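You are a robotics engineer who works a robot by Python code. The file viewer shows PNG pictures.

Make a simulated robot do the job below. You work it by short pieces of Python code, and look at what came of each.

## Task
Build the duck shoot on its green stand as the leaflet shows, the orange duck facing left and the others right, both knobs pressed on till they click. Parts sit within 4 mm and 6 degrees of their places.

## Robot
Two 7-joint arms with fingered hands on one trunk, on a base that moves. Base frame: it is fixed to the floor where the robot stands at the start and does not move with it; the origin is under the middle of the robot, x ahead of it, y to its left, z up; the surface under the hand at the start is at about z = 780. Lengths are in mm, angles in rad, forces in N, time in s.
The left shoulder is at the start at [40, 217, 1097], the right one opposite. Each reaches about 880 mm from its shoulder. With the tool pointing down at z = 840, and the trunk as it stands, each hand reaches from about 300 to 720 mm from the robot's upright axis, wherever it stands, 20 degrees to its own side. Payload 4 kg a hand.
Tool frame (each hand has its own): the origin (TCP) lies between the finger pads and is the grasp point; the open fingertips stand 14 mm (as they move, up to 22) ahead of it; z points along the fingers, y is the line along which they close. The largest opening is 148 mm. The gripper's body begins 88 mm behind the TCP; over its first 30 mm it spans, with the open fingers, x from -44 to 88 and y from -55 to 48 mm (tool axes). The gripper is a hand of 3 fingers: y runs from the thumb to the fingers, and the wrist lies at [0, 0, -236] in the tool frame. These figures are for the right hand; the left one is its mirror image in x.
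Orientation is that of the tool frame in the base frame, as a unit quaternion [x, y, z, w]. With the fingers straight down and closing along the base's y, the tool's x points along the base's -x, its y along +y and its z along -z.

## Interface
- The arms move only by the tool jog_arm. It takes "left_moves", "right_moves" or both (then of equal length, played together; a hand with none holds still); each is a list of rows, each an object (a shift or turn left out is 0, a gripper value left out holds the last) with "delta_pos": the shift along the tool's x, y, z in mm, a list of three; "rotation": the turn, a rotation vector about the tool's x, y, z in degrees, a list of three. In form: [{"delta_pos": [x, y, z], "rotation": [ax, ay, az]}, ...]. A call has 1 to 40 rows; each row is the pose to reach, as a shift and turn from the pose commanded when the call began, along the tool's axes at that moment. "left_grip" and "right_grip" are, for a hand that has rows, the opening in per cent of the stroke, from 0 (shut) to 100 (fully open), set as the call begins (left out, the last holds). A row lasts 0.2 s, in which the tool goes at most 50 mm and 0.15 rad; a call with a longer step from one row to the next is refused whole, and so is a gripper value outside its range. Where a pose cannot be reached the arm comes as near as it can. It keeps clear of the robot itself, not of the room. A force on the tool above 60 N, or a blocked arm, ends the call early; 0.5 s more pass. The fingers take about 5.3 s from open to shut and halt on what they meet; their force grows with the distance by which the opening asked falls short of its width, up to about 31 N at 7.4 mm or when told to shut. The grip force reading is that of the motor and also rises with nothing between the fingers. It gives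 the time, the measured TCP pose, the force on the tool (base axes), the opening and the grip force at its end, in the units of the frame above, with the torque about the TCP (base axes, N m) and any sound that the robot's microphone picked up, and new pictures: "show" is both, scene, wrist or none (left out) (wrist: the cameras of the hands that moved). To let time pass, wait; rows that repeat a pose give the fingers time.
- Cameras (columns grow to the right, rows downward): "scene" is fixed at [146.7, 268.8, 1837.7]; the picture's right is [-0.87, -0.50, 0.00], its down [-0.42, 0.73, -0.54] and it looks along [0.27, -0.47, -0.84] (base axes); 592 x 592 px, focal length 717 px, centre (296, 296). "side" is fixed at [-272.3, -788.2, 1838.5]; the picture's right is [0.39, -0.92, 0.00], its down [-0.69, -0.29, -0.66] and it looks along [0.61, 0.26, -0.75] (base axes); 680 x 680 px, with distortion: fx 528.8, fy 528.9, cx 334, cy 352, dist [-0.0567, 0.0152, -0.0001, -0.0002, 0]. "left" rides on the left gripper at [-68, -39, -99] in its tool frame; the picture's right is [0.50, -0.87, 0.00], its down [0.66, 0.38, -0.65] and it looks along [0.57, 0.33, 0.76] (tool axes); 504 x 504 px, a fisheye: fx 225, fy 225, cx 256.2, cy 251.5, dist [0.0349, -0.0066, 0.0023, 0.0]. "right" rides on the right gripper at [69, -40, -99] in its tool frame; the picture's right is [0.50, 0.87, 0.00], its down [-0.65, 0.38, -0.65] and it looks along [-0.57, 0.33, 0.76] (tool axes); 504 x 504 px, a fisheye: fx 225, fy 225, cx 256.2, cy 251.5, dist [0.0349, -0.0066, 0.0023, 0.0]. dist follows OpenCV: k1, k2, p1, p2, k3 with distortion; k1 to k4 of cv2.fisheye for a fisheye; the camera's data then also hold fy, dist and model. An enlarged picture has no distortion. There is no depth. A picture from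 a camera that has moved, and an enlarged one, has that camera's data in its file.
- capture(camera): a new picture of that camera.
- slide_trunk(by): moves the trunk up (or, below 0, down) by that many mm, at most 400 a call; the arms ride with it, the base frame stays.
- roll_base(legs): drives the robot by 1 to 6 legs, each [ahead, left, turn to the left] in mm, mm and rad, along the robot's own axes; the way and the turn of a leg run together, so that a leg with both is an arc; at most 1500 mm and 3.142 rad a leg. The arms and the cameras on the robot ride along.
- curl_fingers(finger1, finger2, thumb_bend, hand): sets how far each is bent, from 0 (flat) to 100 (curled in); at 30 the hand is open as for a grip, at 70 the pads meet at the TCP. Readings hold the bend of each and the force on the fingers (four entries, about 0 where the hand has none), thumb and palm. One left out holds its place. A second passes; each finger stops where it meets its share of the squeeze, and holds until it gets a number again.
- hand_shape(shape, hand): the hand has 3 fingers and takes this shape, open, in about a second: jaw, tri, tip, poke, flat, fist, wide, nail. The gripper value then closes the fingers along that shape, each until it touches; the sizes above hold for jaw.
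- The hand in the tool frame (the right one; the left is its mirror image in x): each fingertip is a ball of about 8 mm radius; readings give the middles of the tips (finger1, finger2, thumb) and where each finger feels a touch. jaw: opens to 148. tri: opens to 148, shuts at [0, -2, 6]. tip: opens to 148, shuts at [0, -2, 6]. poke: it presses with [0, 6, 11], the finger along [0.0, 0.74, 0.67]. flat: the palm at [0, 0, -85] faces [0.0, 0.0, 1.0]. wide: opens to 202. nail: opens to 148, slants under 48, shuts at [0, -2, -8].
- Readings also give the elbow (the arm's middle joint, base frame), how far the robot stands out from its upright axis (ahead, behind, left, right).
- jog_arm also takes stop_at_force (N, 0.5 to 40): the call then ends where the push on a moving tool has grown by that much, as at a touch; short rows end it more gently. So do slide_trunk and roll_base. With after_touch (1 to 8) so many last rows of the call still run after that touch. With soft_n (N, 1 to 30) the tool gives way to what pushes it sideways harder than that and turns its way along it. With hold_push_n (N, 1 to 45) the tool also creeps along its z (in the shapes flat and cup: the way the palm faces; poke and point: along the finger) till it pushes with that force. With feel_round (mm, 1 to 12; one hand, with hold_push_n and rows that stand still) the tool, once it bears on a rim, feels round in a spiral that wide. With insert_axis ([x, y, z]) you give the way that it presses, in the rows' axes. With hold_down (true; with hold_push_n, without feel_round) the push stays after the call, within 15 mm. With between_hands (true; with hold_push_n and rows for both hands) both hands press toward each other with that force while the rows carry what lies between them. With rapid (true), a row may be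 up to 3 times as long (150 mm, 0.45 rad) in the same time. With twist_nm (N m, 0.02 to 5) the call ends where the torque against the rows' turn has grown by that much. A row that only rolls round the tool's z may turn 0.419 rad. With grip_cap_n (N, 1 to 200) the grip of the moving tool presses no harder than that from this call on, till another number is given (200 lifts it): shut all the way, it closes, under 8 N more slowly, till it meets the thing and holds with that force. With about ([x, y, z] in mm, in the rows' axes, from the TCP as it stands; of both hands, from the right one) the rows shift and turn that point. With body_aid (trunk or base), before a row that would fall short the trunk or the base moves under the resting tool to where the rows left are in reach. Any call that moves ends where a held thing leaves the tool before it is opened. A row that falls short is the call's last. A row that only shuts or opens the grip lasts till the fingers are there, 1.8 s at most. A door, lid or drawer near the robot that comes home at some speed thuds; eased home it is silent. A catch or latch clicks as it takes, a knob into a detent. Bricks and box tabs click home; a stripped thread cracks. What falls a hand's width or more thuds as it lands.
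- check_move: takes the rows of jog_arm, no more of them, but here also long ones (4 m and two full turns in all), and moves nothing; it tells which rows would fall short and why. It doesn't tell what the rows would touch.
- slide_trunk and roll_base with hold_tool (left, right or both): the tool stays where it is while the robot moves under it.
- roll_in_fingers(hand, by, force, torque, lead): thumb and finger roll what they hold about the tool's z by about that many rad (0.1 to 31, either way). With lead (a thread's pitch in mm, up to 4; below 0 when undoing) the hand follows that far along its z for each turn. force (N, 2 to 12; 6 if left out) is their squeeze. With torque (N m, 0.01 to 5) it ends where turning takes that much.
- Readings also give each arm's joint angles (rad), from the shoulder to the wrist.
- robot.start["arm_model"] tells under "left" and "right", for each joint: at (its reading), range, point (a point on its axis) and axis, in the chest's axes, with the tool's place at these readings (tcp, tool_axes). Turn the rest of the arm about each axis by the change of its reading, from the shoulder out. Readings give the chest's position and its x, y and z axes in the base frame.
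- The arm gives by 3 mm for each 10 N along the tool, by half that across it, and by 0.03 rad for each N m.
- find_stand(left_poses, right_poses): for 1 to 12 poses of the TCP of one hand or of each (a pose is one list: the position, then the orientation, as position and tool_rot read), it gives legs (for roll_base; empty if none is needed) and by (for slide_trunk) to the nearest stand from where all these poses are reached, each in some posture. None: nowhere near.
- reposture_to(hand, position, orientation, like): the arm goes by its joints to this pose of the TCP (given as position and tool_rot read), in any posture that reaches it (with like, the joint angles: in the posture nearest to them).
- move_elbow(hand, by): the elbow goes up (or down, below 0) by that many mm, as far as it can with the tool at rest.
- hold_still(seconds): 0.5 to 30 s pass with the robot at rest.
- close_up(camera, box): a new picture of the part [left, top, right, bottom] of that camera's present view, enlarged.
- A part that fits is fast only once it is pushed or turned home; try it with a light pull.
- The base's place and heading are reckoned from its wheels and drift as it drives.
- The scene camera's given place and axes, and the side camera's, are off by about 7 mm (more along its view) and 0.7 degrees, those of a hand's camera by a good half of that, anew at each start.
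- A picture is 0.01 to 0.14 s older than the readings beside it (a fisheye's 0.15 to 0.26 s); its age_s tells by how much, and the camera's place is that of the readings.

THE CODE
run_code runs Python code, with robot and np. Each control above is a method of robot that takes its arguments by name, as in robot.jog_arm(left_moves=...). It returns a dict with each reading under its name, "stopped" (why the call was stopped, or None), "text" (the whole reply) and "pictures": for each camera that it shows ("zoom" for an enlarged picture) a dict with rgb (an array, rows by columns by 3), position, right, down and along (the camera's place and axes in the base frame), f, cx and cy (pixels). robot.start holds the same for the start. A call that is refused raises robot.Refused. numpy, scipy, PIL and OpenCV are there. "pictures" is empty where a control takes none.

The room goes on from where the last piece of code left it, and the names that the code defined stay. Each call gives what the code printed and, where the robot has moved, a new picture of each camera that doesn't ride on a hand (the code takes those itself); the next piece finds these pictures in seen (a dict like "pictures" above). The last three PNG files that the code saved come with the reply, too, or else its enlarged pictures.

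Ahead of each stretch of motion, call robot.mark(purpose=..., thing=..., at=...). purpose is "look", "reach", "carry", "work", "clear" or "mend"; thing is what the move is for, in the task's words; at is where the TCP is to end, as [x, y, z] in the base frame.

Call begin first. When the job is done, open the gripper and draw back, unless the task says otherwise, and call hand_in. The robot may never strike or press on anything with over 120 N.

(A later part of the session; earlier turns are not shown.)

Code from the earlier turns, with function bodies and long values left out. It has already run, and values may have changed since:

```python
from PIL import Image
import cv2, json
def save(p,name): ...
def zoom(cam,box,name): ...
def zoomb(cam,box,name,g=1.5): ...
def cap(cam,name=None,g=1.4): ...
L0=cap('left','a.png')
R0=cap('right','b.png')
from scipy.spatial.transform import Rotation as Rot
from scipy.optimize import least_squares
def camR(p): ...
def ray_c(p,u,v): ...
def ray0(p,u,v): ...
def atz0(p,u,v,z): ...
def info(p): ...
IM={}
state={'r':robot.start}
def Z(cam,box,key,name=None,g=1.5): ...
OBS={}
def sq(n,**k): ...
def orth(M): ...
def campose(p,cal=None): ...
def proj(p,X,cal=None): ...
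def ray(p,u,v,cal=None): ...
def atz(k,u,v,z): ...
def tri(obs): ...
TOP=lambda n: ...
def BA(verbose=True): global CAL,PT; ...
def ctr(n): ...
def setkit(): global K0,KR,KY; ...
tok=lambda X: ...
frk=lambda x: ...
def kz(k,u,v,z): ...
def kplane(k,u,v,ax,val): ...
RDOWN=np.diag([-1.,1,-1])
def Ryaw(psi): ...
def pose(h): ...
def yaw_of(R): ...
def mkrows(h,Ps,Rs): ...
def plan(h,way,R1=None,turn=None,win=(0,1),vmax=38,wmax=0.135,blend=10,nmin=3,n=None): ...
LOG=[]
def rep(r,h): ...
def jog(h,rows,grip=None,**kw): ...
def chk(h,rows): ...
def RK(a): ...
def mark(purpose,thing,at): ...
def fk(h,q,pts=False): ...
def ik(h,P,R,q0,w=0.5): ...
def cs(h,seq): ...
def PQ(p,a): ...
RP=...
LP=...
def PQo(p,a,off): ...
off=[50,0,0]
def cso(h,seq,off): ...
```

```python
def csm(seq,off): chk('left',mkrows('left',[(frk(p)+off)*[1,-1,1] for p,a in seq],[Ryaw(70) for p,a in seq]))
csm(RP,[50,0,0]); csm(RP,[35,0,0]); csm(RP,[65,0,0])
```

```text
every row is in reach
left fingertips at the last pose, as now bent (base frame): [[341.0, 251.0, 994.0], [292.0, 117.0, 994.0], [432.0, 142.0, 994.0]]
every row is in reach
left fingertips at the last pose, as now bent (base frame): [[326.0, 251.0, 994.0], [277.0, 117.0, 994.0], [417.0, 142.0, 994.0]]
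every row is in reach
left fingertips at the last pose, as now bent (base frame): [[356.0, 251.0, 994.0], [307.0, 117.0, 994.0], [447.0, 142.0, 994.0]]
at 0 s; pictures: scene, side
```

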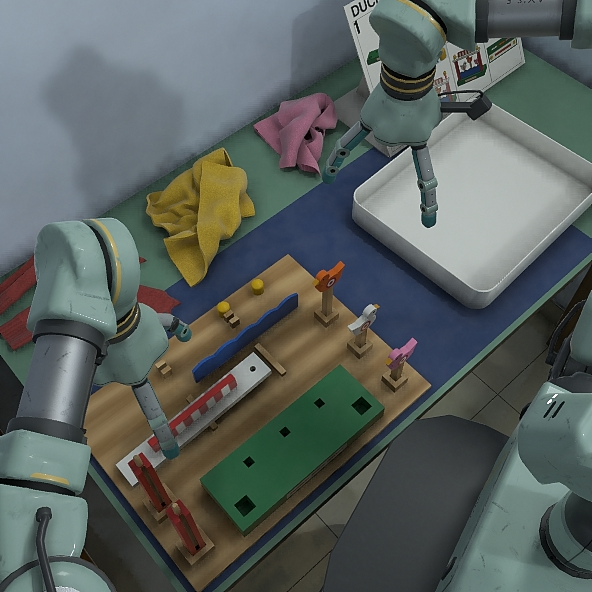

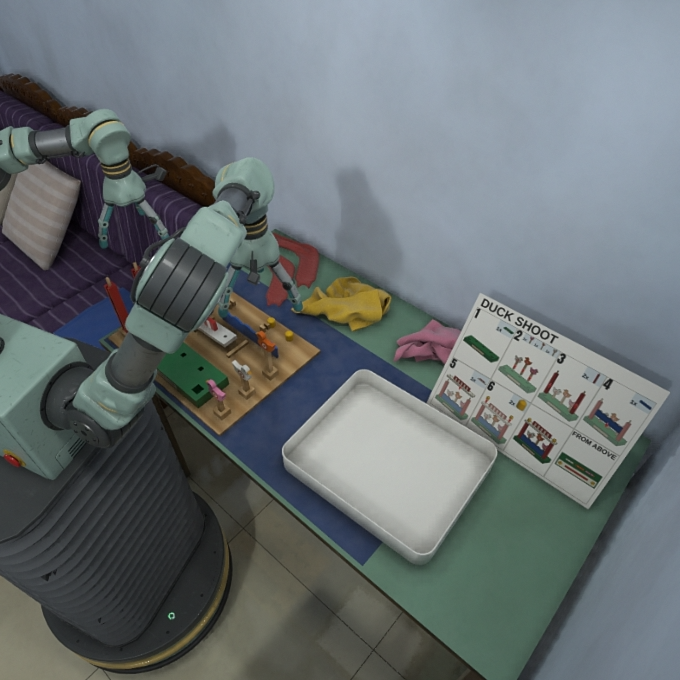

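```python
for p in IM.values(): p['pre']=True
tgt=frk((80,-195.6,240))
mark('reach','white duck',frk((80,-195.6,63)))
r=robot.roll_base(legs=[[-45,0,0]]); rep(r,'both'); print(r['robot x, y, heading'],r['chest position'])
q,e=ik('right',tgt,RK(90),np.array([2.15,.9,-1.65,2.1,-1.75,2.0,.7])); print(q,e)
r=robot.reposture_to(hand='right',position=[float(x) for x in tgt],orientation=[float(x) for x in Rot.from_matrix(RK(90)).as_quat()],like=[float(x) for x in q]); rep(r,'both'); print(r['text'])
_=cap('right','a.png')
```

```text
t=1.9 stop=None left kit=[ 61.32 142.08 278.44] yawK=18.11 zaxK(deg)=[-0.29  0.15] F=[-0.21  0.67 -0.6 ] T=[-0.01 -0.01 -0.02] w=148.0 g=0.0
  tips [[-70.8, 40.8, 6.4], [70.7, 41.1, 5.0], [-0.3, -82.1, 6.0]] ff [0.0, 0.0, 0.0, 0.0, 0.0, 0.0] q [2.149, 0.297, -1.703, 1.429, -1.742, 2.087, -1.15] elbow [297.0, 294.4, 1288.1]
t=1.9 stop=None right kit=[  76.15 -270.92  314.64] yawK=18.00 zaxK(deg)=[-0.29  0.15] F=[ 0.64  0.31 -0.6 ] T=[0.01 0.03 0.03] w=148.0 g=0.1
  tips [[71.2, 40.4, 5.9], [-70.8, 41.0, 5.9], [0.5, -82.4, 6.2]] ff [0.1, 0.0, 0.0, 0.1, 0.1, 0.1] q [-0.105, 2.557, 0.22, 1.82, -1.1, 1.651, 1.396] elbow [55.5, -414.1, 1401.2]
[-46.2, 2.4, 0.001] [-38.5, -1.6, 1095.7]
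[ 2.22  0.92 -1.77  1.95 -1.83  2.14  0.61] 0.0004702680332684651
t=7.8 stop=None left kit=[ 59.63 140.79 278.94] yawK=18.00 zaxK(deg)=[-0.18  0.18] F=[-0.41  0.6   0.6 ] T=[0.01 0.   0.01] w=148.0 g=0.2
  tips [[-70.8, 40.8, 6.4], [70.7, 41.1, 5.0], [-0.3, -82.1, 6.0]] ff [0.0, 0.0, 0.0, 0.0, 0.1, 0.0] q [2.145, 0.298, -1.698, 1.433, -1.749, 2.093, -1.15] elbow [297.7, 294.8, 1288.5]
t=7.8 stop=None right kit=[  80.2  -195.54  239.34] yawK=90.06 zaxK(deg)=[-0.09  0.07] F=[ 0.41  0.03 -0.3 ] T=[-0.01  0.04  0.05] w=148.0 g=0.1
  tips [[71.2, 40.4, 5.9], [-70.8, 41.0, 5.9], [0.5, -82.4, 6.2]] ff [0.0, 0.1, 0.0, 0.0, 0.0, 0.1] q [2.213, 0.925, -1.752, 1.965, -1.838, 2.152, 0.607] elbow [193.2, -491.8, 1237.0]
clock: 7.8
left_position: [442.2, 56.8, 1098.9]
left_tool_rot: [-0.001, 1.0, 0.002, -0.001]
left_ft_force: [-0.2, 0.7, 0.6]
left_wrist_torque: [0.01, 0.0, 0.01]
left_gripper_width: 148.0
left_grip_force: 0.2
left_shape: jaw
left_bend: [30.0, 30.0, 30.0]
left_finger forces: [0.0, 0.0, 0.0, 0.0, 0.1, 0.0]
left_fingertips: [[-70.8, 40.8, 6.4], [70.7, 41.1, 5.0], [-0.3, -82.1, 6.0]]
left_joint angles: [2.145, 0.298, -1.698, 1.433, -1.749, 2.093, -1.15]
left_elbow: [297.7, 294.8, 1288.5]
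right_position: [358.5, -269.6, 1059.3]
right_tool_rot: [-0.589, 0.808, 0.001, 0.0]
right_ft_force: [0.4, -0.1, -0.3]
right_wrist_torque: [0.0, 0.04, 0.05]
right_gripper_width: 148.0
right_grip_force: 0.1
right_shape: jaw
right_bend: [30.0, 30.0, 30.0]
right_finger forces: [0.0, 0.1, 0.0, 0.0, 0.0, 0.1]
right_fingertips: [[71.2, 40.4, 5.9], [-70.8, 41.0, 5.9], [0.5, -82.4, 6.2]]
right_joint angles: [2.213, 0.925, -1.752, 1.965, -1.838, 2.152, 0.607]
right_elbow: [193.2, -491.8, 1237.0]
trunk travel left (down, up): [-267.0, 238.0]
robot x, y, heading: [-46.4, 2.4, 0.001]
stands out: [582.0, 276.0, 363.0, 562.0]
chest position: [-39.3, -1.3, 1096.3]
chest axes: [[1.0, -0.0001, -0.0043], [0.0001, 1.0, 0.0011], [0.0043, -0.0011, 1.0]]
at 8 s; pictures: scene, side, a.png
```

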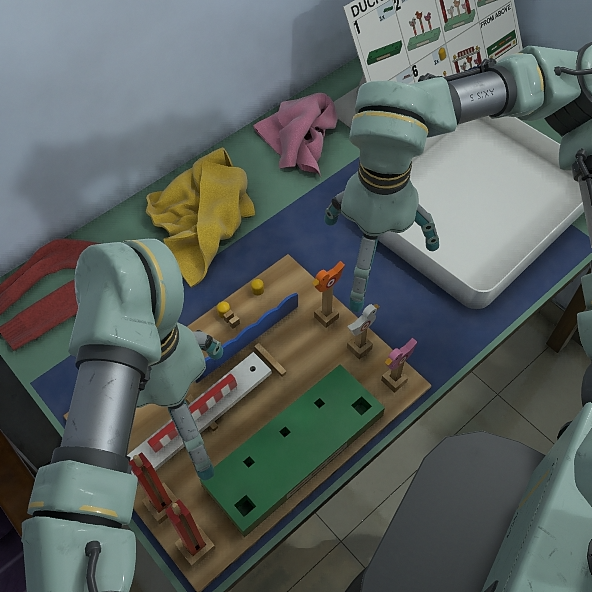

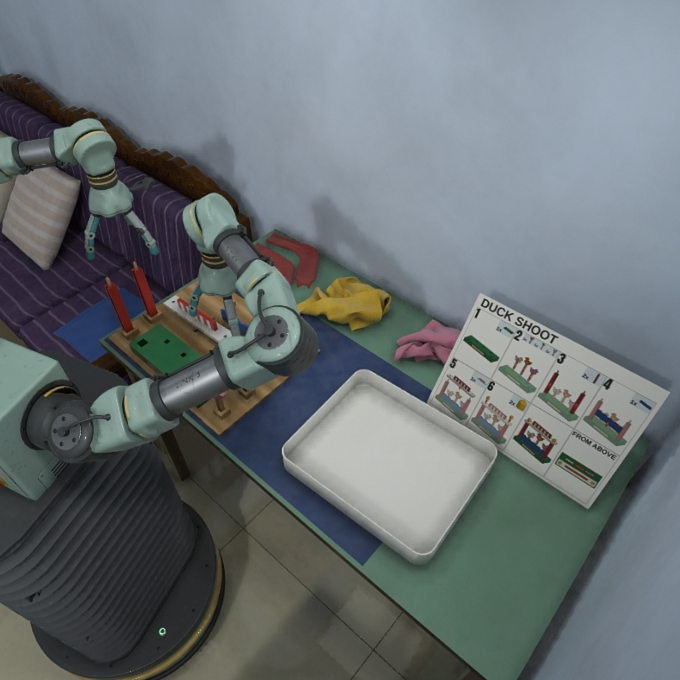

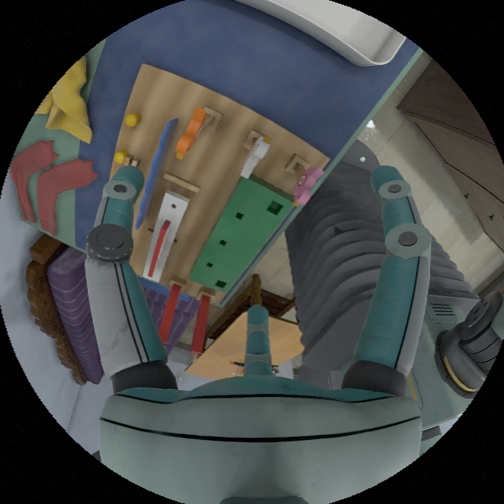

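```python
CMD={'right':(tgt.copy(),RK(90)),'left':(np.array([443.8,57.3,1099.2]),Ryaw(0.12))}
def capm(cam,key,name=None):
    p=dict(cap(cam,name)); p['cam']=cam; IM[key]=p; return p
def Zat(cam,Xk,size,key,name=None,g=1.5):
    p=capm(cam,'_'+cam); uv=proj(p,frk(Xk)); n=p['rgb'].shape[0]
    l=np.clip(uv[0]-size/2,0,n-size); t=np.clip(uv[1]-size/2,0,n-size)
    return Z(cam,[l,t,l+size,t+size],key,name,g)
def over(key,name,pts=None,segs=(),g=1.5,sc=1):
    p=IM[key]; im=np.clip(255*(p['rgb']/255.)**(1/g),0,255).astype(np.uint8).copy()
    if sc!=1: im=cv2.resize(im,None,fx=sc,fy=sc,interpolation=cv2.INTER_CUBIC)
    f=lambda X:tuple(int(round(((a+.5)*sc-.5)*16)) for a in np.clip(proj(p,X),-1e4,1e4))
    for X in (PT.values() if pts is None else [frk(x) for x in pts]): cv2.circle(im,f(X),32,(255,0,255),1,cv2.LINE_AA,4)
    for a,b in segs: cv2.line(im,f(frk(a)),f(frk(b)),(255,255,0),1,cv2.LINE_AA,4)
    Image.fromarray(im).save(name)
for h in('left','right'):
    p=capm(h,'_'+h); P,R=pose(h); print(h,R.T@(p['position']-P), CMD[h][1].T@(p['position']-CMD[h][0]), p['position']); print(np.round(CMD[h][1].T@camR(p),4).tolist())
print(np.round(RDOWN.T@camR(R0),4).tolist(),np.round(RDOWN.T@camR(L0),4).tolist())
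Zat('right',(60,-150,0),110,'r4'); over('r4','a.png'); Zat('right',(30,40,0),100,'r5'); over('r5','b.png'); Zat('left',(30,60,0),110,'l5'); over('l5','c.png')
```

```text
left [ -69.22  -39.94 -100.5 ] [-67.81 -40.84 -99.9 ] [ 511.7   16.6 1199.1]
[[0.5003, 0.6542, 0.5671], [-0.8659, 0.3776, 0.3283], [0.0007, -0.6553, 0.7554]]
right [ 67.95 -39.36 -99.94] [ 67.96 -39.8  -99.14] [ 375.3 -346.5 1159.1]
[[0.5012, -0.6549, -0.5655], [0.8653, 0.3788, 0.3282], [-0.0008, -0.6538, 0.7566]]
[[0.5, -0.6559, -0.5655], [0.866, 0.3777, 0.3276], [-0.0013, -0.6536, 0.7568]] [[0.5003, 0.6549, 0.5664], [-0.8659, 0.3775, 0.3282], [0.0011, -0.6546, 0.7559]]
at 8 s; pictures: a.png, b.png, c.png
```

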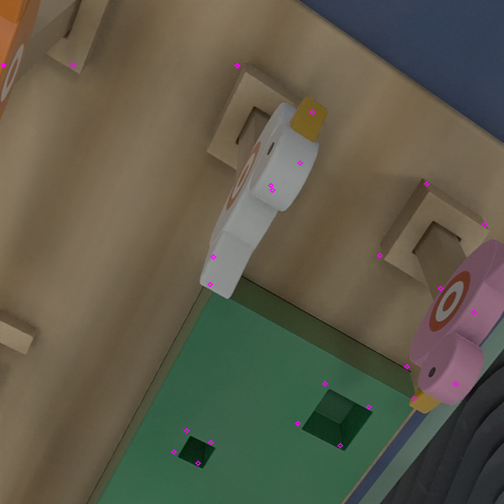

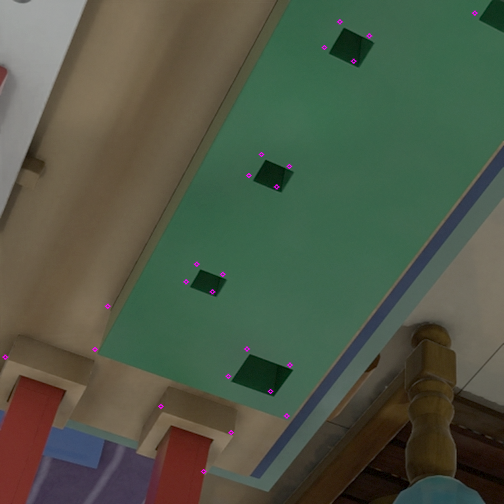

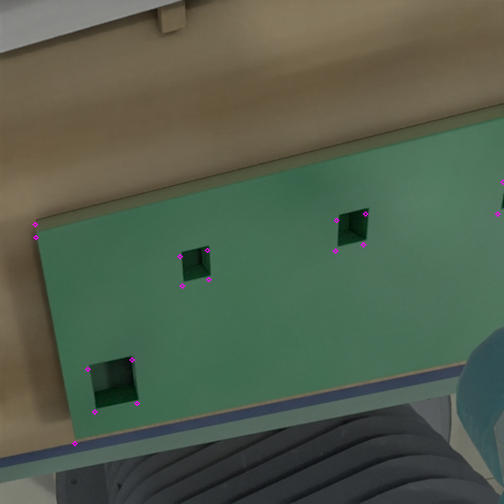

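```python
from scipy.ndimage import map_coordinates, gaussian_filter
MOD=np.array([-26,74,140,115,11.2,46,70,6.2])   # front, back, half length, post v, post half, duck u, duck v, duck half
def stand_segs(m=None):
    m=MOD if m is None else m; S=[]
    def box(u0,u1,v0,v1,sg):
        c=[np.array(x,float) for x in[(u0,v0,0),(u1,v0,0),(u1,v1,0),(u0,v1,0)]]; ce=np.mean(c,0)
        for i in range(4):
            a,b=c[i],c[(i+1)%4]; n=(a+b)/2-ce; S.append((a,b,sg*n/np.linalg.norm(n)))   # n points away from the green
    box(m[0],m[1],-m[2],m[2],1)
    for v in(m[3],-m[3]): box(-m[4],m[4],v-m[4],v+m[4],-1)
    for v in(m[6],0,-m[6]): box(m[5]-m[7],m[5]+m[7],v-m[7],v+m[7],-1)
    return S
SH={}   # shot -> (o,R) of the camera in the kit frame
def kproj(p,X,oR=None):
    o,R=oR or SH[p['shot']]; x=(np.asarray(X,float)-o)@R
    if p.get('model')=='fisheye':
        r=np.hypot(x[...,0],x[...,1]); th=np.arctan2(r,x[...,2]); k=p['dist']; td=th*(1+k[0]*th**2+k[1]*th**4+k[2]*th**6)
        return np.stack([p['cx']+p['f']*td*x[...,0]/r,p['cy']+p['f']*td*x[...,1]/r],-1)
    a=x[...,0]/x[...,2]; b=x[...,1]/x[...,2]
    if p.get('model')=='radial':
        k=p['dist']; r2=a*a+b*b; s=1+k[0]*r2+k[1]*r2*r2; a=a*s;b=b*s
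    return np.stack([p['cx']+p['f']*a,p['cy']+p['f']*b],-1)
def smooth(p):
    if '_g' not in p: p['_g']=gaussian_filter(p['rgb'].astype(float),(0.8,0.8,0))
    return p['_g']
def profile(p,c,t,n,s,half=2):
    G=smooth(p); P=c+s[:,None,None]*n+np.arange(-half,half+1)[None,:,None]*t
    if P.min()<1 or P.max()>G.shape[0]-2: return None
    return np.stack([map_coordinates(G[...,k],[P[...,1],P[...,0]],order=1).mean(1) for k in range(3)],1)
def isgreen(c): return c[1]>1.5*c[0] and c[1]>1.25*c[2] and c[1]>30
def stand_edges(p,oR,rmm):
    out=[]
    for si,(a,b,nn) in enumerate(stand_segs()):
        L=np.linalg.norm(b-a); M=5 if L<30 else int(L/8)
        for f in np.linspace(.22,.78,M) if L<30 else np.linspace(.03,.97,M):
            X=a+(b-a)*f
            if ((X-oR[0])@oR[1])[2]<20: continue
            c,c1,c2=kproj(p,[X,X+(b-a)/L,X+nn],oR); t=c1-c; t/=np.linalg.norm(t); n=np.array([-t[1],t[0]]); k=(c2-c)@n
            if k<0: n=-n;k=-k
            rr=max(3,rmm*k); s=np.arange(-rr-2,rr+2.01,.5); pr=profile(p,c,t,n,s)
            if pr is None or not isgreen(pr[:3].mean(0)): continue
            g=np.linalg.norm(np.gradient(pr,.5,axis=0),axis=1); th=max(3.0,.35*g.max())
            pk=[i for i in range(3,len(s)-2) if g[i]>=g[i-1] and g[i]>g[i+1] and g[i]>th]
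            if not pk: continue
            i=pk[0]
            if L<30 and pr[min(i+4,len(s)-1)][1]>pr[max(i-4,0)][1]-5: continue
            w=g[i-2:i+3]-g[i-2:i+3].min(); d=(w*s[i-2:i+3]).sum()/w.sum()
            out.append((si,f,*(c+d*n),*n))
    return np.array(out).reshape(-1,6)
def upd(oR,x): return oR[0]+x[:3],oR[1]@Rot.from_rotvec(np.radians(x[3:6])).as_matrix()
def edge_res(p,E,oR,m=None):
    S=stand_segs(m); A=np.array([s[0] for s in S]);B=np.array([s[1] for s in S]); i=E[:,0].astype(int)
    X=A[i]+(B[i]-A[i])*E[:,1:2]; return ((kproj(p,X,oR)-E[:,2:4])*E[:,4:6]).sum(1)
EDG={}
def locate(shot,keys,init=None,sp=(4,.5),ranges=(5,2.5,1,.6)):
    if init is None:
        o,R=campose(IM[keys[0]]); init=(tok(o),KR.T@R)
    x=np.zeros(6)
    for rmm in ranges:
        Es={k:stand_edges(IM[k],upd(init,x),rmm) for k in keys}; Es={k:E for k,E in Es.items() if len(E)}
        f=lambda x:np.concatenate([edge_res(IM[k],E,upd(init,x))/.4 for k,E in Es.items()]+[x[:3]/sp[0],x[3:]/sp[1]])
        s=least_squares(f,x,loss='soft_l1' if rmm>2 else 'cauchy',f_scale=1.5); x=s.x
    SH[shot]=upd(init,x)
    for k in keys: IM[k]['shot']=shot
    EDG.update(Es)
    print(shot,'n',len(s.fun)-6,'med px',round(float(np.median(abs(s.fun))*.4),2),'dx',x,'sd',np.sqrt(np.diag(np.linalg.inv(s.jac.T@s.jac))),'o',SH[shot][0])
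def kover(key,name,segs=None,pts=(),g=1.5,sc=1):
    p=IM[key]; im=np.clip(255*(p['rgb']/255.)**(1/g),0,255).astype(np.uint8).copy()
    if sc!=1: im=cv2.resize(im,None,fx=sc,fy=sc,interpolation=cv2.INTER_CUBIC)
    f=lambda X:tuple(int(round(((a+.5)*sc-.5)*16)) for a in np.clip(kproj(p,X),-1e4,1e4))
    for X in pts: cv2.circle(im,f(X),32,(255,0,255),1,cv2.LINE_AA,4)
    for s in (stand_segs() if segs is None else segs): cv2.line(im,f(s[0]),f(s[1]),(255,255,0),1,cv2.LINE_AA,4)
    Image.fromarray(im).save(name)
Zat('side',(24,40,0),113,'d4'); Zat('scene',(24,0,0),100,'s9')
locate('scene',['s1','s2','s9']); locate('side',['d1','d4']); locate('R0',['r1','r2','r3']); locate('L0',['l1','l2','l3','l4']); locate('R1',['r4','r5']); locate('L1',['l5'])
for k,p in IM.items():
    if p['cam'] in('scene','side'): p['shot']=p['cam']
kover('r5','a.png'); kover('d4','b.png'); kover('s1','c.png')
```

```text
scene n 233 med px 0.37 dx [-1.75 -1.98 -1.78  0.02 -0.13  0.02] sd [1.1  1.29 0.92 0.09 0.04 0.02] o [-284.87  250.1  1014.92]
side n 225 med px 0.18 dx [-3.05  3.43  2.41 -0.05  0.21 -0.07] sd [1.06 0.47 1.51 0.07 0.03 0.03] o [-363.76 -878.08 1019.8 ]
R0 n 172 med px 0.17 dx [ 0.47  1.48 -0.7   0.11  0.03 -0.02] sd [1.07 0.29 0.47 0.08 0.1  0.08] o [  62.45 -319.95  419.88]
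L0 n 406 med px 0.23 dx [ 1.28 -2.64 -1.21 -0.29 -0.2  -0.08] sd [0.48 0.43 0.4  0.07 0.06 0.03] o [180.76 136.18 376.63]
R1 n 219 med px 0.23 dx [ 3.78  0.98 -1.12  0.08  0.29  0.09] sd [0.45 0.18 0.39 0.06 0.05 0.04] o [ 125.6  -266.57  342.25]
L1 n 123 med px 0.2 dx [ 3.58 -0.07 -2.73 -0.86  0.05  0.14] sd [1.13 1.25 0.67 0.19 0.16 0.08] o [141.68 124.35 375.21]
at 8 s; pictures: a.png, b.png, c.png
```

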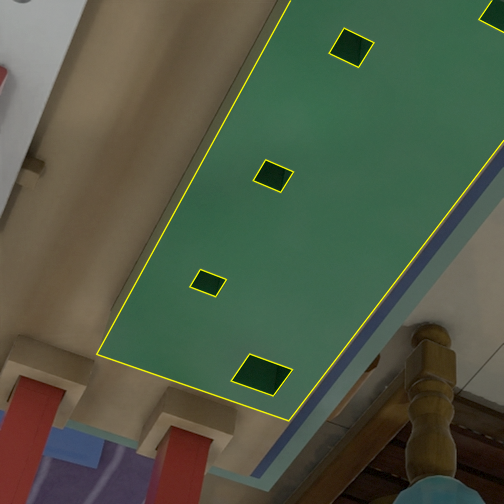

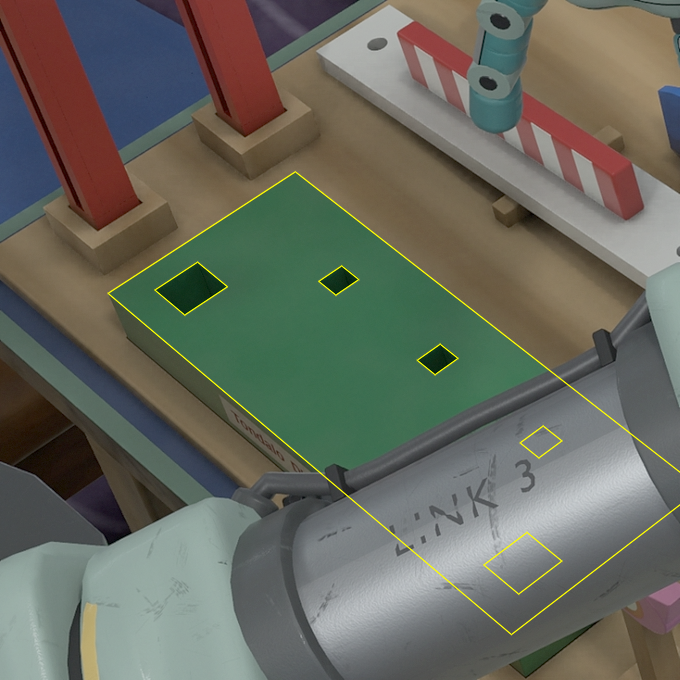

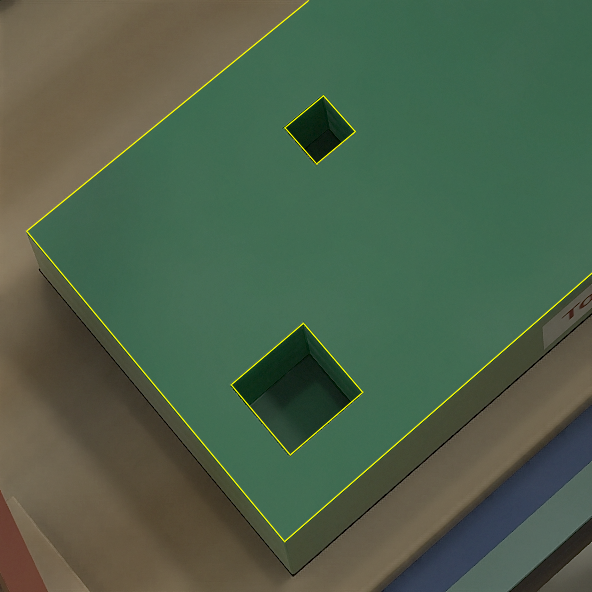

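```python
def kray(k,u,v):
    p=IM[k]; o,R=SH[p['shot']]; return o,R@ray_c(p,u,v)
def ktri(obs,v=False):
    A=np.zeros((3,3));b=np.zeros(3); rs=[kray(k,*uv) for k,uv in obs]
    for o,d in rs: M=np.eye(3)-np.outer(d,d); A+=M;b+=M@o
    X=np.linalg.solve(A,b)
    if v: print('  miss',np.array([np.linalg.norm(np.cross(X-o,d)) for o,d in rs]))
    return X
def kpl(k,uv,ax,val):
    o,d=kray(k,*uv); return o+d*(val-o[ax])/d[ax]
OBS['r4']={**sq('hP',br=(427,181),bl=(382,258),fr=(489,227)),**sq('hW',br=(246,66),bl=(207,150)),'hO_fl':(80,72)}
OBS['d4']={**sq('hB',fl=(44,208),fr=(100,249),br=(171,205)),**sq('hA',fl=(190,117),fr=(245,155),br=(313,113))}
def KBA(free_model=True):
    global MOD,KP
    names={}
    for k,o in OBS.items():
        for n,uv in o.items():
            if not TOP(n): names.setdefault(n,[]).append((k,uv))
    names={n:o for n,o in names.items() if len({IM[k]['shot'] for k,_ in o})>1}
    nl=list(names); ix={n:i for i,n in enumerate(nl)}; X0=np.array([ktri(names[n]) for n in nl])
    per={k:([ix[n] for n in o if n in ix],np.array([o[n] for n in o if n in ix],float)) for k,o in OBS.items()}; per={k:v for k,v in per.items() if len(v[0])}
    sl=list(SH); ns=6*len(sl); M0=MOD.copy()
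    def f(x):
        P={s:upd(SH[s],x[6*i:6*i+6]) for i,s in enumerate(sl)}; m=M0+x[ns:ns+8]; X=x[ns+8:].reshape(-1,3)
        res=[edge_res(IM[k],E,P[IM[k]['shot']],m)/.5 for k,E in EDG.items()]
        res+=[((kproj(IM[k],X[ii],P[IM[k]['shot']])-uv)/1.5).ravel() for k,(ii,uv) in per.items()]
        res+=[x[:ns]/np.tile([20,20,20,3,3,3],len(sl)),x[ns:ns+8]/np.array([1,1,1,.02,1,1,1,1])]
        return np.concatenate(res)
    s=least_squares(f,np.r_[np.zeros(ns+8),X0.ravel()],loss='soft_l1',f_scale=1.5,x_scale='jac')
    for i,n in enumerate(sl): SH[n]=upd(SH[n],s.x[6*i:6*i+6]); print(n,s.x[6*i:6*i+6],SH[n][0])
    MOD=M0+s.x[ns:ns+8]; KP={n:s.x[ns+8:].reshape(-1,3)[ix[n]] for n in nl}; print('MOD',MOD,'med',np.median(abs(s.fun)))
KBA()
for n in sorted(KP): print(n,KP[n])
# nominal camera mounts
def nominal(h):
    sg=1 if h=='right' else -1; e=np.array([sg*np.cos(np.pi/6),-.5,0]); al=np.r_[-e[:2]*.6542,.7563]; rt=np.array([.5,sg*.866,0]); return e*79+[0,0,-99.4],orth(np.array([rt,np.cross(al,rt),al]).T)
GIV={'R0':('right',R0,True),'L0':('left',L0,True),'R1':('right',IM['r4'],False),'L1':('left',IM['l5'],False)}
HE={'left':np.zeros(6),'right':np.zeros(6)}; EXTRA=[]
def fit_robot():
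    global K0,KR,KY,HE,ODO
    def f(x,det=False):
        k0=x[:3]; kr=Rot.from_euler('xyz',x[3:6],degrees=True).as_matrix(); he={'left':x[6:12],'right':x[12:18]}; od=x[18:21]; res=[]
        for s,(h,p,pre) in GIV.items():
            o,R=upd((np.array(p['position'],float),orth(camR(p))),he[h])
            if pre: Q=Rot.from_euler('z',od[2],degrees=True).as_matrix(); o=Q@o+[od[0],od[1],0]; R=Q@R
            e=np.r_[(o-k0)@kr-SH[s][0],Rot.from_matrix(kr.T@R@SH[s][1].T).as_rotvec(degrees=True)]
            if det: print('  ',s,e)
            res.append(e/[.9,.9,.9,.13,.13,.13])
        res+=[he[h]/[2.3,2.3,4,.25,.25,.25] for h in he]+[od/[2,2,.2],x[3:5]/.15]+[g(he) for g in EXTRA]
        return np.concatenate(res)
    s=least_squares(f,np.r_[K0,0,0,KY,HE['left'],HE['right'],0,0,0]); x=s.x; f(x,True); sd=np.sqrt(np.diag(np.linalg.inv(s.jac.T@s.jac)))
    K0=x[:3]; KY=x[5]; KR=Rot.from_euler('z',KY,degrees=True).as_matrix(); HE={'left':x[6:12],'right':x[12:18]}
    print('kit',x[:6],sd[:6]); print('left',x[6:12],sd[6:12]); print('right',x[12:18],sd[12:18]); print('odo',x[18:])
fit_robot()
Z('right',[70,150,190,270],'f1','a.png'); Z('right',[335,150,455,270],'f2','b.png'); Z('right',[216,298,300,382],'f3','c.png')
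```

```text
scene [ 4.03  0.62 -0.43 -0.12  0.15 -0.07] [-280.84  250.72 1014.49]
side [ 2.01 -0.57 -4.62  0.08 -0.12  0.04] [-361.75 -878.65 1015.18]
R0 [ 0.78 -0.21 -1.3  -0.    0.11  0.08] [  63.23 -320.16  418.58]
L0 [-0.88  0.42 -0.12  0.12  0.05  0.  ] [179.88 136.6  376.51]
R1 [-0.32 -0.05 -0.91 -0.05 -0.06 -0.02] [ 125.29 -266.62  341.35]
L1 [-1.41  0.17 -0.07  0.2  -0.    0.  ] [140.28 124.52 375.14]
MOD [-25.83  73.9  139.88 115.    11.39  46.05  69.99   6.37] med 0.23712470634888327
Oe [ 158.29 -179.15  106.82]
Ot [ 157.72 -195.     83.39]
PA_bl [ 99.54 211.06 144.96]
PA_br [ 99.79 189.1  145.16]
PA_fl [ 77.76 210.72 145.5 ]
PA_tip [ 89.04 199.75 168.66]
PB_bl [ 19.76 210.77 144.63]
PB_br [ 19.85 189.19 144.48]
PB_fl [ -2.42 210.52 144.66]
PB_fr [ -2.05 188.96 144.25]
PB_tip [  9.09 199.63 169.11]
Pe [  -2.14 -178.99   75.62]
Pt [  -2.31 -195.29   50.89]
SBLb [ 73.94 140.14 -29.22]
SBRb [  73.8  -140.22  -28.5 ]
SFRb [ -26.06 -140.14  -29.41]
We [  78.14 -211.22   74.85]
Wt [  77.71 -195.2    50.9 ]
hA_bl [109.13 219.89 -13.44]
hA_br [109.15 180.21 -14.07]
hB_br [ 28.66 180.21 -14.9 ]
hB_fl [-11.14 219.2  -12.14]
hB_fr [-10.79 180.03 -12.95]
hO_br [ 179.26 -209.33  -12.89]
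hO_fl [ 149.48 -180.56  -12.55]
hO_fr [ 149.11 -209.92  -12.58]
hP_bl [  18.91 -179.98  -12.39]
hP_br [  19.16 -210.37  -13.86]
hP_fl [ -10.77 -181.06  -12.29]
hP_fr [ -10.51 -210.04  -13.2 ]
hW_bl [  98.96 -180.22  -12.65]
hW_br [  99.05 -210.41  -12.4 ]
hW_fl [  69.54 -180.84  -12.09]
hW_fr [  69.17 -209.94  -11.97]
roofR [159.86 -31.28  -0.61]
roof_bl [180.35 218.03 -17.65]
roof_fl [136.97 217.89 -18.27]
wRbf [ 211.04 -172.68  -25.37]
wRtb [ 215.18 -172.91   12.35]
wRtf [ 211.21 -172.78   12.41]
   R0 [ 1.45 -0.72 -0.02  0.02 -0.01 -0.03]
   L0 [-0.7   0.64 -0.7  -0.11  0.22 -0.11]
   R1 [-1.57  0.88 -0.1   0.02  0.01  0.05]
   L1 [ 0.81 -0.79  0.82  0.07 -0.32  0.06]
kit [339.63 -56.73 820.4    0.05  -0.07 -17.8 ] [1.87 1.86 2.87 0.09 0.1  0.18]
left [-0.42  1.19 -2.48 -0.41  0.08 -0.2 ] [1.76 1.7  2.88 0.12 0.15 0.15]
right [ 0.41 -1.2   2.48  0.14 -0.06  0.02] [1.76 1.7  2.88 0.11 0.14 0.15]
odo [-3.44  1.55 -0.14]
at 8 s; pictures: a.png, b.png, c.png
```

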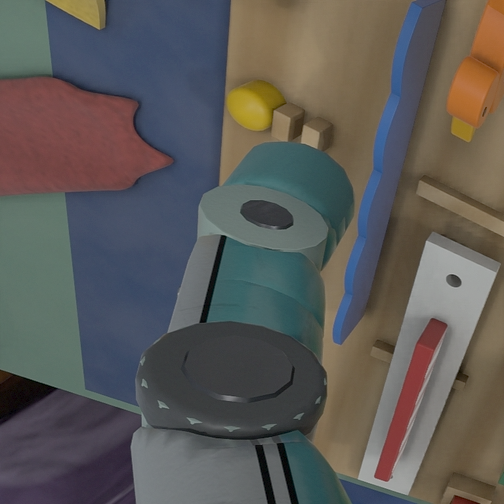

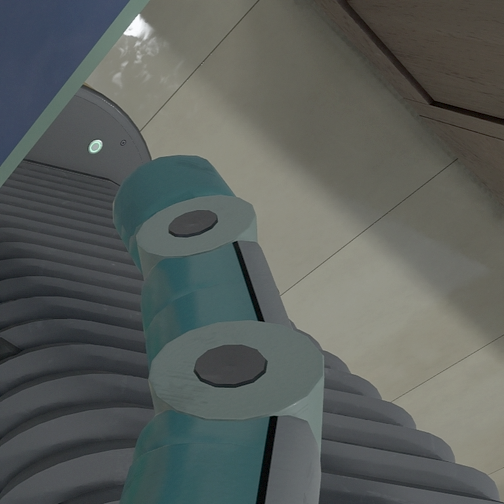

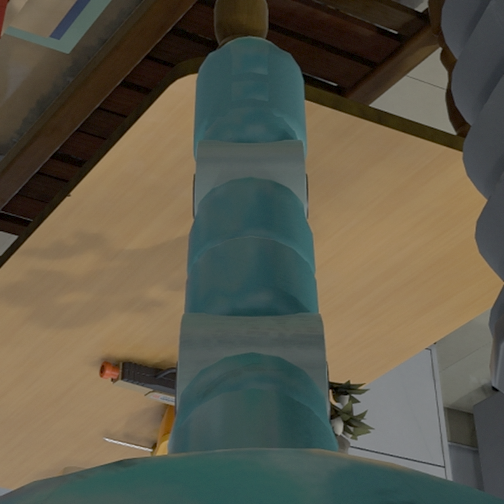

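```python
meas=lambda h:(np.array(state['r'][h+'_position'],float),Rot.from_quat(state['r'][h+'_tool_rot']).as_matrix())
def pose(h): return CMD[h][0].copy(),CMD[h][1].copy()
def rep(r,h,full=False):
    state['r']=r; LOG.append(r)
    for h in ([h] if h!='both' else ['left','right']):
        p,R=meas(h)
        print(f"t={r['clock']} stop={r['stopped']} {h} kit={tok(p)} cmd={tok(CMD[h][0])} yawK={(yaw_of(R)-KY+180)%360-180:.2f} zaxK={np.degrees((R[:,2]@KR)[:2])} F={np.array(r[h+'_ft_force'])@KR} T={np.array(r[h+'_wrist_torque'])@KR} w={r[h+'_gripper_width']} g={r[h+'_grip_force']}")
        print('  tips',r[h+'_fingertips'],'ff',r[h+'_finger forces'],'q',r[h+'_joint angles'])
    ex={k:v for k,v in r.items() if k not in robot.start}
    if ex: print('  extra',ex)
def apply_row(h,row):
    p,R=CMD[h]; CMD[h]=(p+R@np.array(row.get('delta_pos',[0,0,0])),R@Rot.from_rotvec(row.get('rotation',[0,0,0]),degrees=True).as_matrix())
def jog(h,rows,grip=None,**kw):
    a={h+'_moves':rows}
    if grip is not None: a[h+'_grip']=grip
    r=robot.jog_arm(**a,**kw); apply_row(h,rows[-1]); rep(r,h); return r
def jog2(lrows,rrows,lgrip=None,rgrip=None,**kw):
    n=max(len(lrows),len(rrows)); lrows=lrows+[lrows[-1]]*(n-len(lrows)); rrows=rrows+[rrows[-1]]*(n-len(rrows)); a={}
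    if lgrip is not None: a['left_grip']=lgrip
    if rgrip is not None: a['right_grip']=rgrip
    r=robot.jog_arm(left_moves=lrows,right_moves=rrows,**a,**kw); apply_row('left',lrows[-1]); apply_row('right',rrows[-1]); rep(r,'both'); return r
lr=plan('left',[frk((50,310,245))],RK(90),n=17); rr=plan('right',[frk((79.5,-195.3,122))],RK(90),n=17)
print(robot.check_move(left_moves=lr,right_moves=rr)['text'])
mark('reach','white duck',frk((79.5,-195.3,63)))
r=jog2(lr,rr,38,34)
Zat('scene',(80,-195,90),100,'s10','a.png'); Zat('side',(80,-195,90),113,'d10','b.png'); capm('right','_r','c.png');
```

```text
every row is in reach
left fingertips at the last pose, as now bent (base frame): [[463.0, 305.0, 1061.0], [419.0, 169.0, 1061.0], [558.0, 199.0, 1061.0]]
right fingertips at the last pose, as now bent (base frame): [[295.0, -322.0, 936.0], [338.0, -187.0, 936.0], [434.0, -292.0, 936.0]]
t=12.1 stop=None left kit=[ 48.61 310.04 245.7 ] cmd=[ 50. 310. 245.] yawK=89.82 zaxK=[-0.35  0.11] F=[-0.03  0.1   0.2 ] T=[-0.01  0.01  0.  ] w=55.2 g=0.0
  tips [[-31.2, 17.4, 6.2], [31.1, 17.0, 6.2], [-0.4, -35.8, 5.6]] ff [0.1, 0.0, 0.1, 0.0, 0.0, 0.1] q [2.101, 0.62, -1.787, 1.454, -1.894, 2.135, -0.232]
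t=12.1 stop=None right kit=[  78.68 -194.74  123.5 ] cmd=[  79.5 -195.3  122. ] yawK=89.98 zaxK=[-0.16 -0.03] F=[-0.43  1.02 -0.5 ] T=[ 0.01  0.01 -0.03] w=50.6 g=0.1
  tips [[28.3, 17.1, 6.2], [-29.1, 16.0, 5.9], [-0.1, -33.6, 6.0]] ff [0.0, 0.0, 0.0, 0.1, 0.0, 0.1] q [1.941, 0.99, -1.754, 2.147, -1.95, 1.908, 0.834]
  extra {"left joints allow a turn about the tool's z of": [2.793, -3.665], "right joints allow a turn about the tool's z of": [2.618, -3.84]}
at 12 s; pictures: scene, side, a.png, b.png, c.png
```

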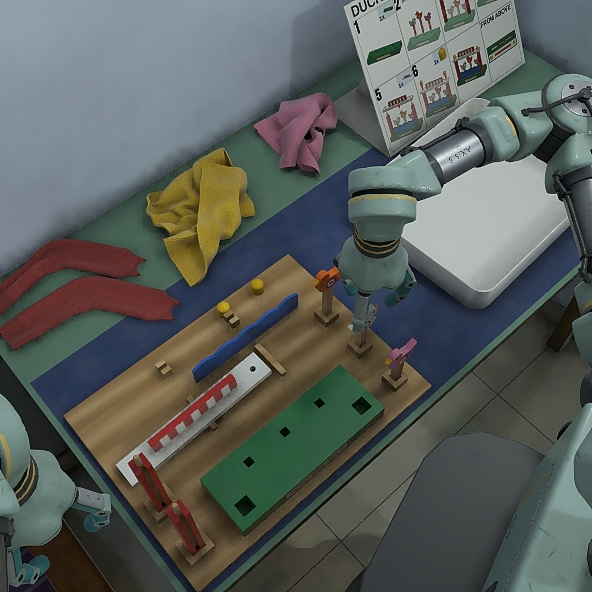

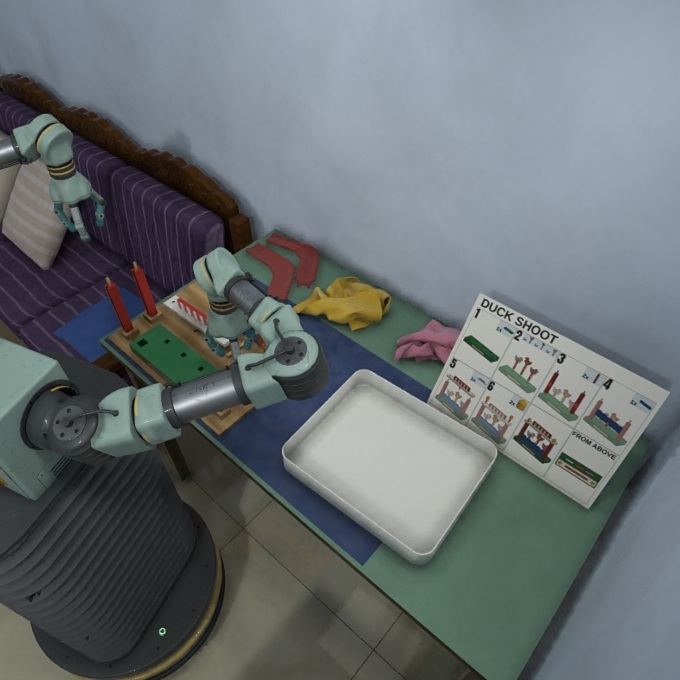

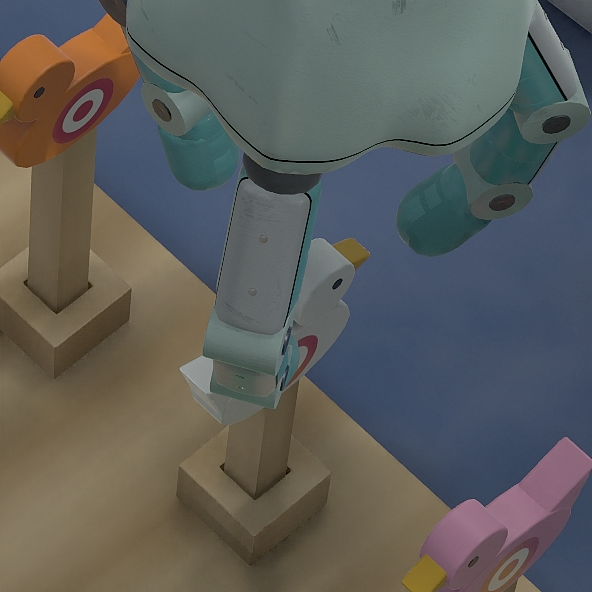

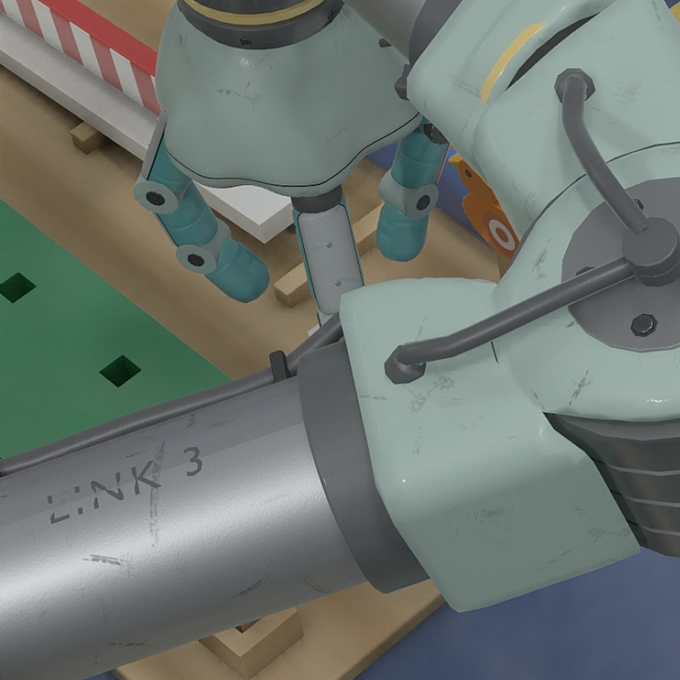

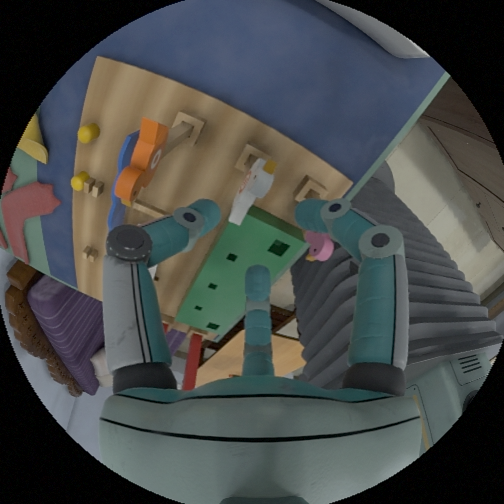

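```python
def camguess(p):
    if p['cam'] in('scene','side'): return SH[p['cam']]
    o,R=upd((np.array(p['position'],float),orth(camR(p))),HE[p['cam']]); return tok(o),KR.T@R
def Zat(cam,Xk,size,key,name=None,g=1.5):
    if IM.get('_'+cam,{}).get('t')!=state['r']['clock']: capm(cam,'_'+cam)['t']=state['r']['clock']
    p=IM['_'+cam]; uv=kproj(p,Xk,camguess(p)); n=p['rgb'].shape[0]
    l=np.clip(uv[0]-size/2,0,n-size); t=np.clip(uv[1]-size/2,0,n-size)
    q=Z(cam,[round(l),round(t),round(l)+size,round(t)+size],key,name,g)
    q['shot']=cam if cam in('scene','side') else state.get('shot'+cam)
    return q
CM={}
def shoot(h,name,views=((24,-95,0),(24,0,0),(24,95,0)),size=None,use=True):
    state['shot'+h]=name; keys=[]
    p=capm(h,'_'+h); p['t']=state['r']['clock']; p['shot']=name; g=camguess(p)
    for i,X in enumerate(views):
        sz=size or int(np.clip(225*130/np.linalg.norm(g[0]-X),84,170)); Zat(h,X,sz,f'{name}_{i}'); keys.append(f'{name}_{i}')
    locate(name,keys,g,sp=(3,.25))
    if use: GIV[name]=(h,p,False)
    CM[name]=(h,CMD[h][0].copy(),CMD[h][1].copy(),*meas(h))
for k in('s10','d10'): IM[k]['shot']=IM[k]['cam']
shoot('right','R2'); shoot('left','L2'); fit_robot()
Z('right',[95,160,235,300],'f1','a.png')['shot']='R2'; Z('right',[280,160,420,300],'f2','b.png')['shot']='R2'; Zat('left',(80,-195,120),84,'l10','c.png');
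```

```text
R2 n 305 med px 0.2 dx [-1.18  1.23  2.16  0.24 -0.06 -0.01] sd [0.15 0.05 0.15 0.02 0.03 0.02] o [ 118.99 -263.16  225.73]
L2 n 365 med px 0.21 dx [ 2.64 -1.76  0.97  0.12 -0.25  0.01] sd [0.33 0.1  0.3  0.04 0.04 0.03] o [ 89.86 378.01 341.2 ]
   R0 [ 1.14 -0.21  0.63 -0.04  0.07  0.  ]
   L0 [-0.37  0.18 -0.35 -0.06  0.18 -0.12]
   R1 [-2.1   1.03  0.6   0.01 -0.08  0.  ]
   L1 [ 1.45 -1.63  1.16  0.12 -0.35 -0.03]
   R2 [ 0.85 -0.74 -1.38  0.13  0.15 -0.02]
   L2 [-0.97  1.37 -0.66 -0.11 -0.05  0.08]
kit [339.44 -57.16 819.71  -0.03  -0.1  -17.66] [1.74 1.75 2.86 0.07 0.07 0.14]
left [-0.48  0.74 -2.91 -0.34  0.13 -0.23] [1.75 1.68 2.87 0.09 0.12 0.13]
right [ 0.48 -0.75  2.91  0.27 -0.04 -0.09] [1.75 1.68 2.87 0.09 0.12 0.13]
odo [-3.6   1.31 -0.05]
at 12 s; pictures: a.png, b.png, c.png
```

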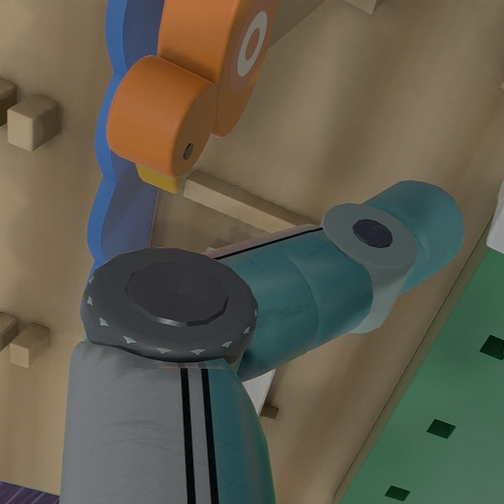

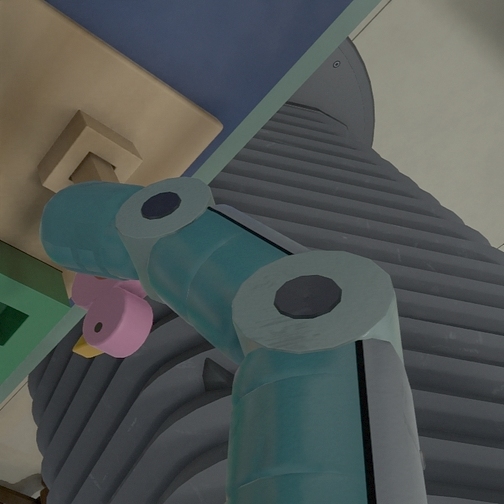

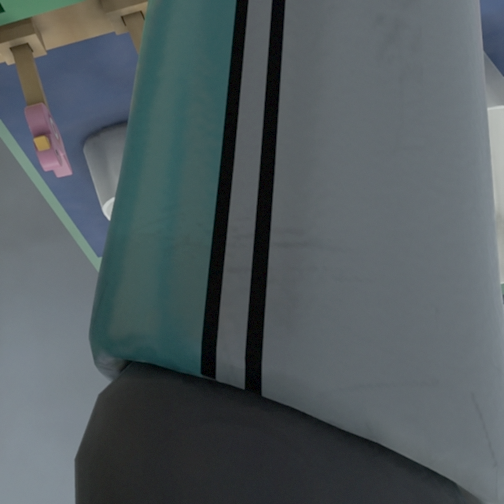

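```python
caps=[('s10',0,0,1,(502,203)),('s10',0,1,1,(556,124)),('s10',2,0,-1,(162,110)),('d10',1,0,-1,(195,261)),('d10',1,1,-1,(156,199)),('d10',2,0,1,(423,200)),('f1',2,0,1,(372,233)),('f2',0,0,-1,(161,205)),('f2',0,1,-1,(308,296))]
T0=(tok(CMD['right'][0]),KR.T@CMD['right'][1])
def f(x):
    o,R=upd(T0,x); res=[]
    for k,fi,j,sd,uv in caps:
        az=np.radians([30,150,270][fi]); e=np.array([np.cos(az),np.sin(az),0]); t=np.array([-e[1],e[0],0]); r_,z_,w_=x[6+3*j:9+3*j]
        X=o+R@(e*r_+t*w_*sd+[0,0,z_]); oc,Rc=SH[IM[k]['shot']]; mm=((X-oc)@Rc)[2]/IM[k]['f']
        res.append((kproj(IM[k],X)-uv)*mm/.35)
    return np.concatenate(res+[x[2:3]/.1,x[3:6]/.2])
s=least_squares(f,np.r_[np.zeros(6),48,-10,11,62,-35,12]); print(s.x,np.sqrt(np.diag(np.linalg.inv(s.jac.T@s.jac)))); print(s.fun)
T=upd(T0,s.x); print('tool',T[0],'cmd',T0[0]); print('cam in tool',(SH['R2'][0]-T[0])@T[1])
tips=np.array(state['r']['right_fingertips'])@T[1].T+T[0]
def ball(key,c,r,n=24):
    o=SH[IM[key]['shot']][0]; d=(c-o)/np.linalg.norm(c-o); a=np.cross(d,[0,0,1.]); a/=np.linalg.norm(a); b=np.cross(d,a); P=[c+r*(a*np.cos(t)+b*np.sin(t)) for t in np.linspace(0,2*np.pi,n+1)]
    return list(zip(P[:-1],P[1:]))
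for k,n in(('s10','a.png'),('f2','b.png')): kover(k,n,sum([ball(k,c,8) for c in tips],[]))
capm('left','_l','c.png');
```

```text
[ -4.32   2.69   0.     0.41  -0.54  -0.65  45.59 -13.06   8.38  57.18 -38.97   4.69] [0.16 0.18 0.1  0.17 0.18 0.14 0.27 0.77 0.51 0.65 1.66 1.35]
[-0.68 -0.63  0.13 -0.66 -2.54  0.49  0.64 -0.99  0.75  3.04  2.13  3.5  -1.57 -3.48  0.35  7.33  1.54  1.76  0.    2.05 -2.7  -3.24]
tool [  74.73 -192.34  122.68] cmd [  79.05 -195.03  122.68]
cam in tool [  70.24  -44.38 -103.39]
at 12 s; pictures: a.png, b.png, c.png
```

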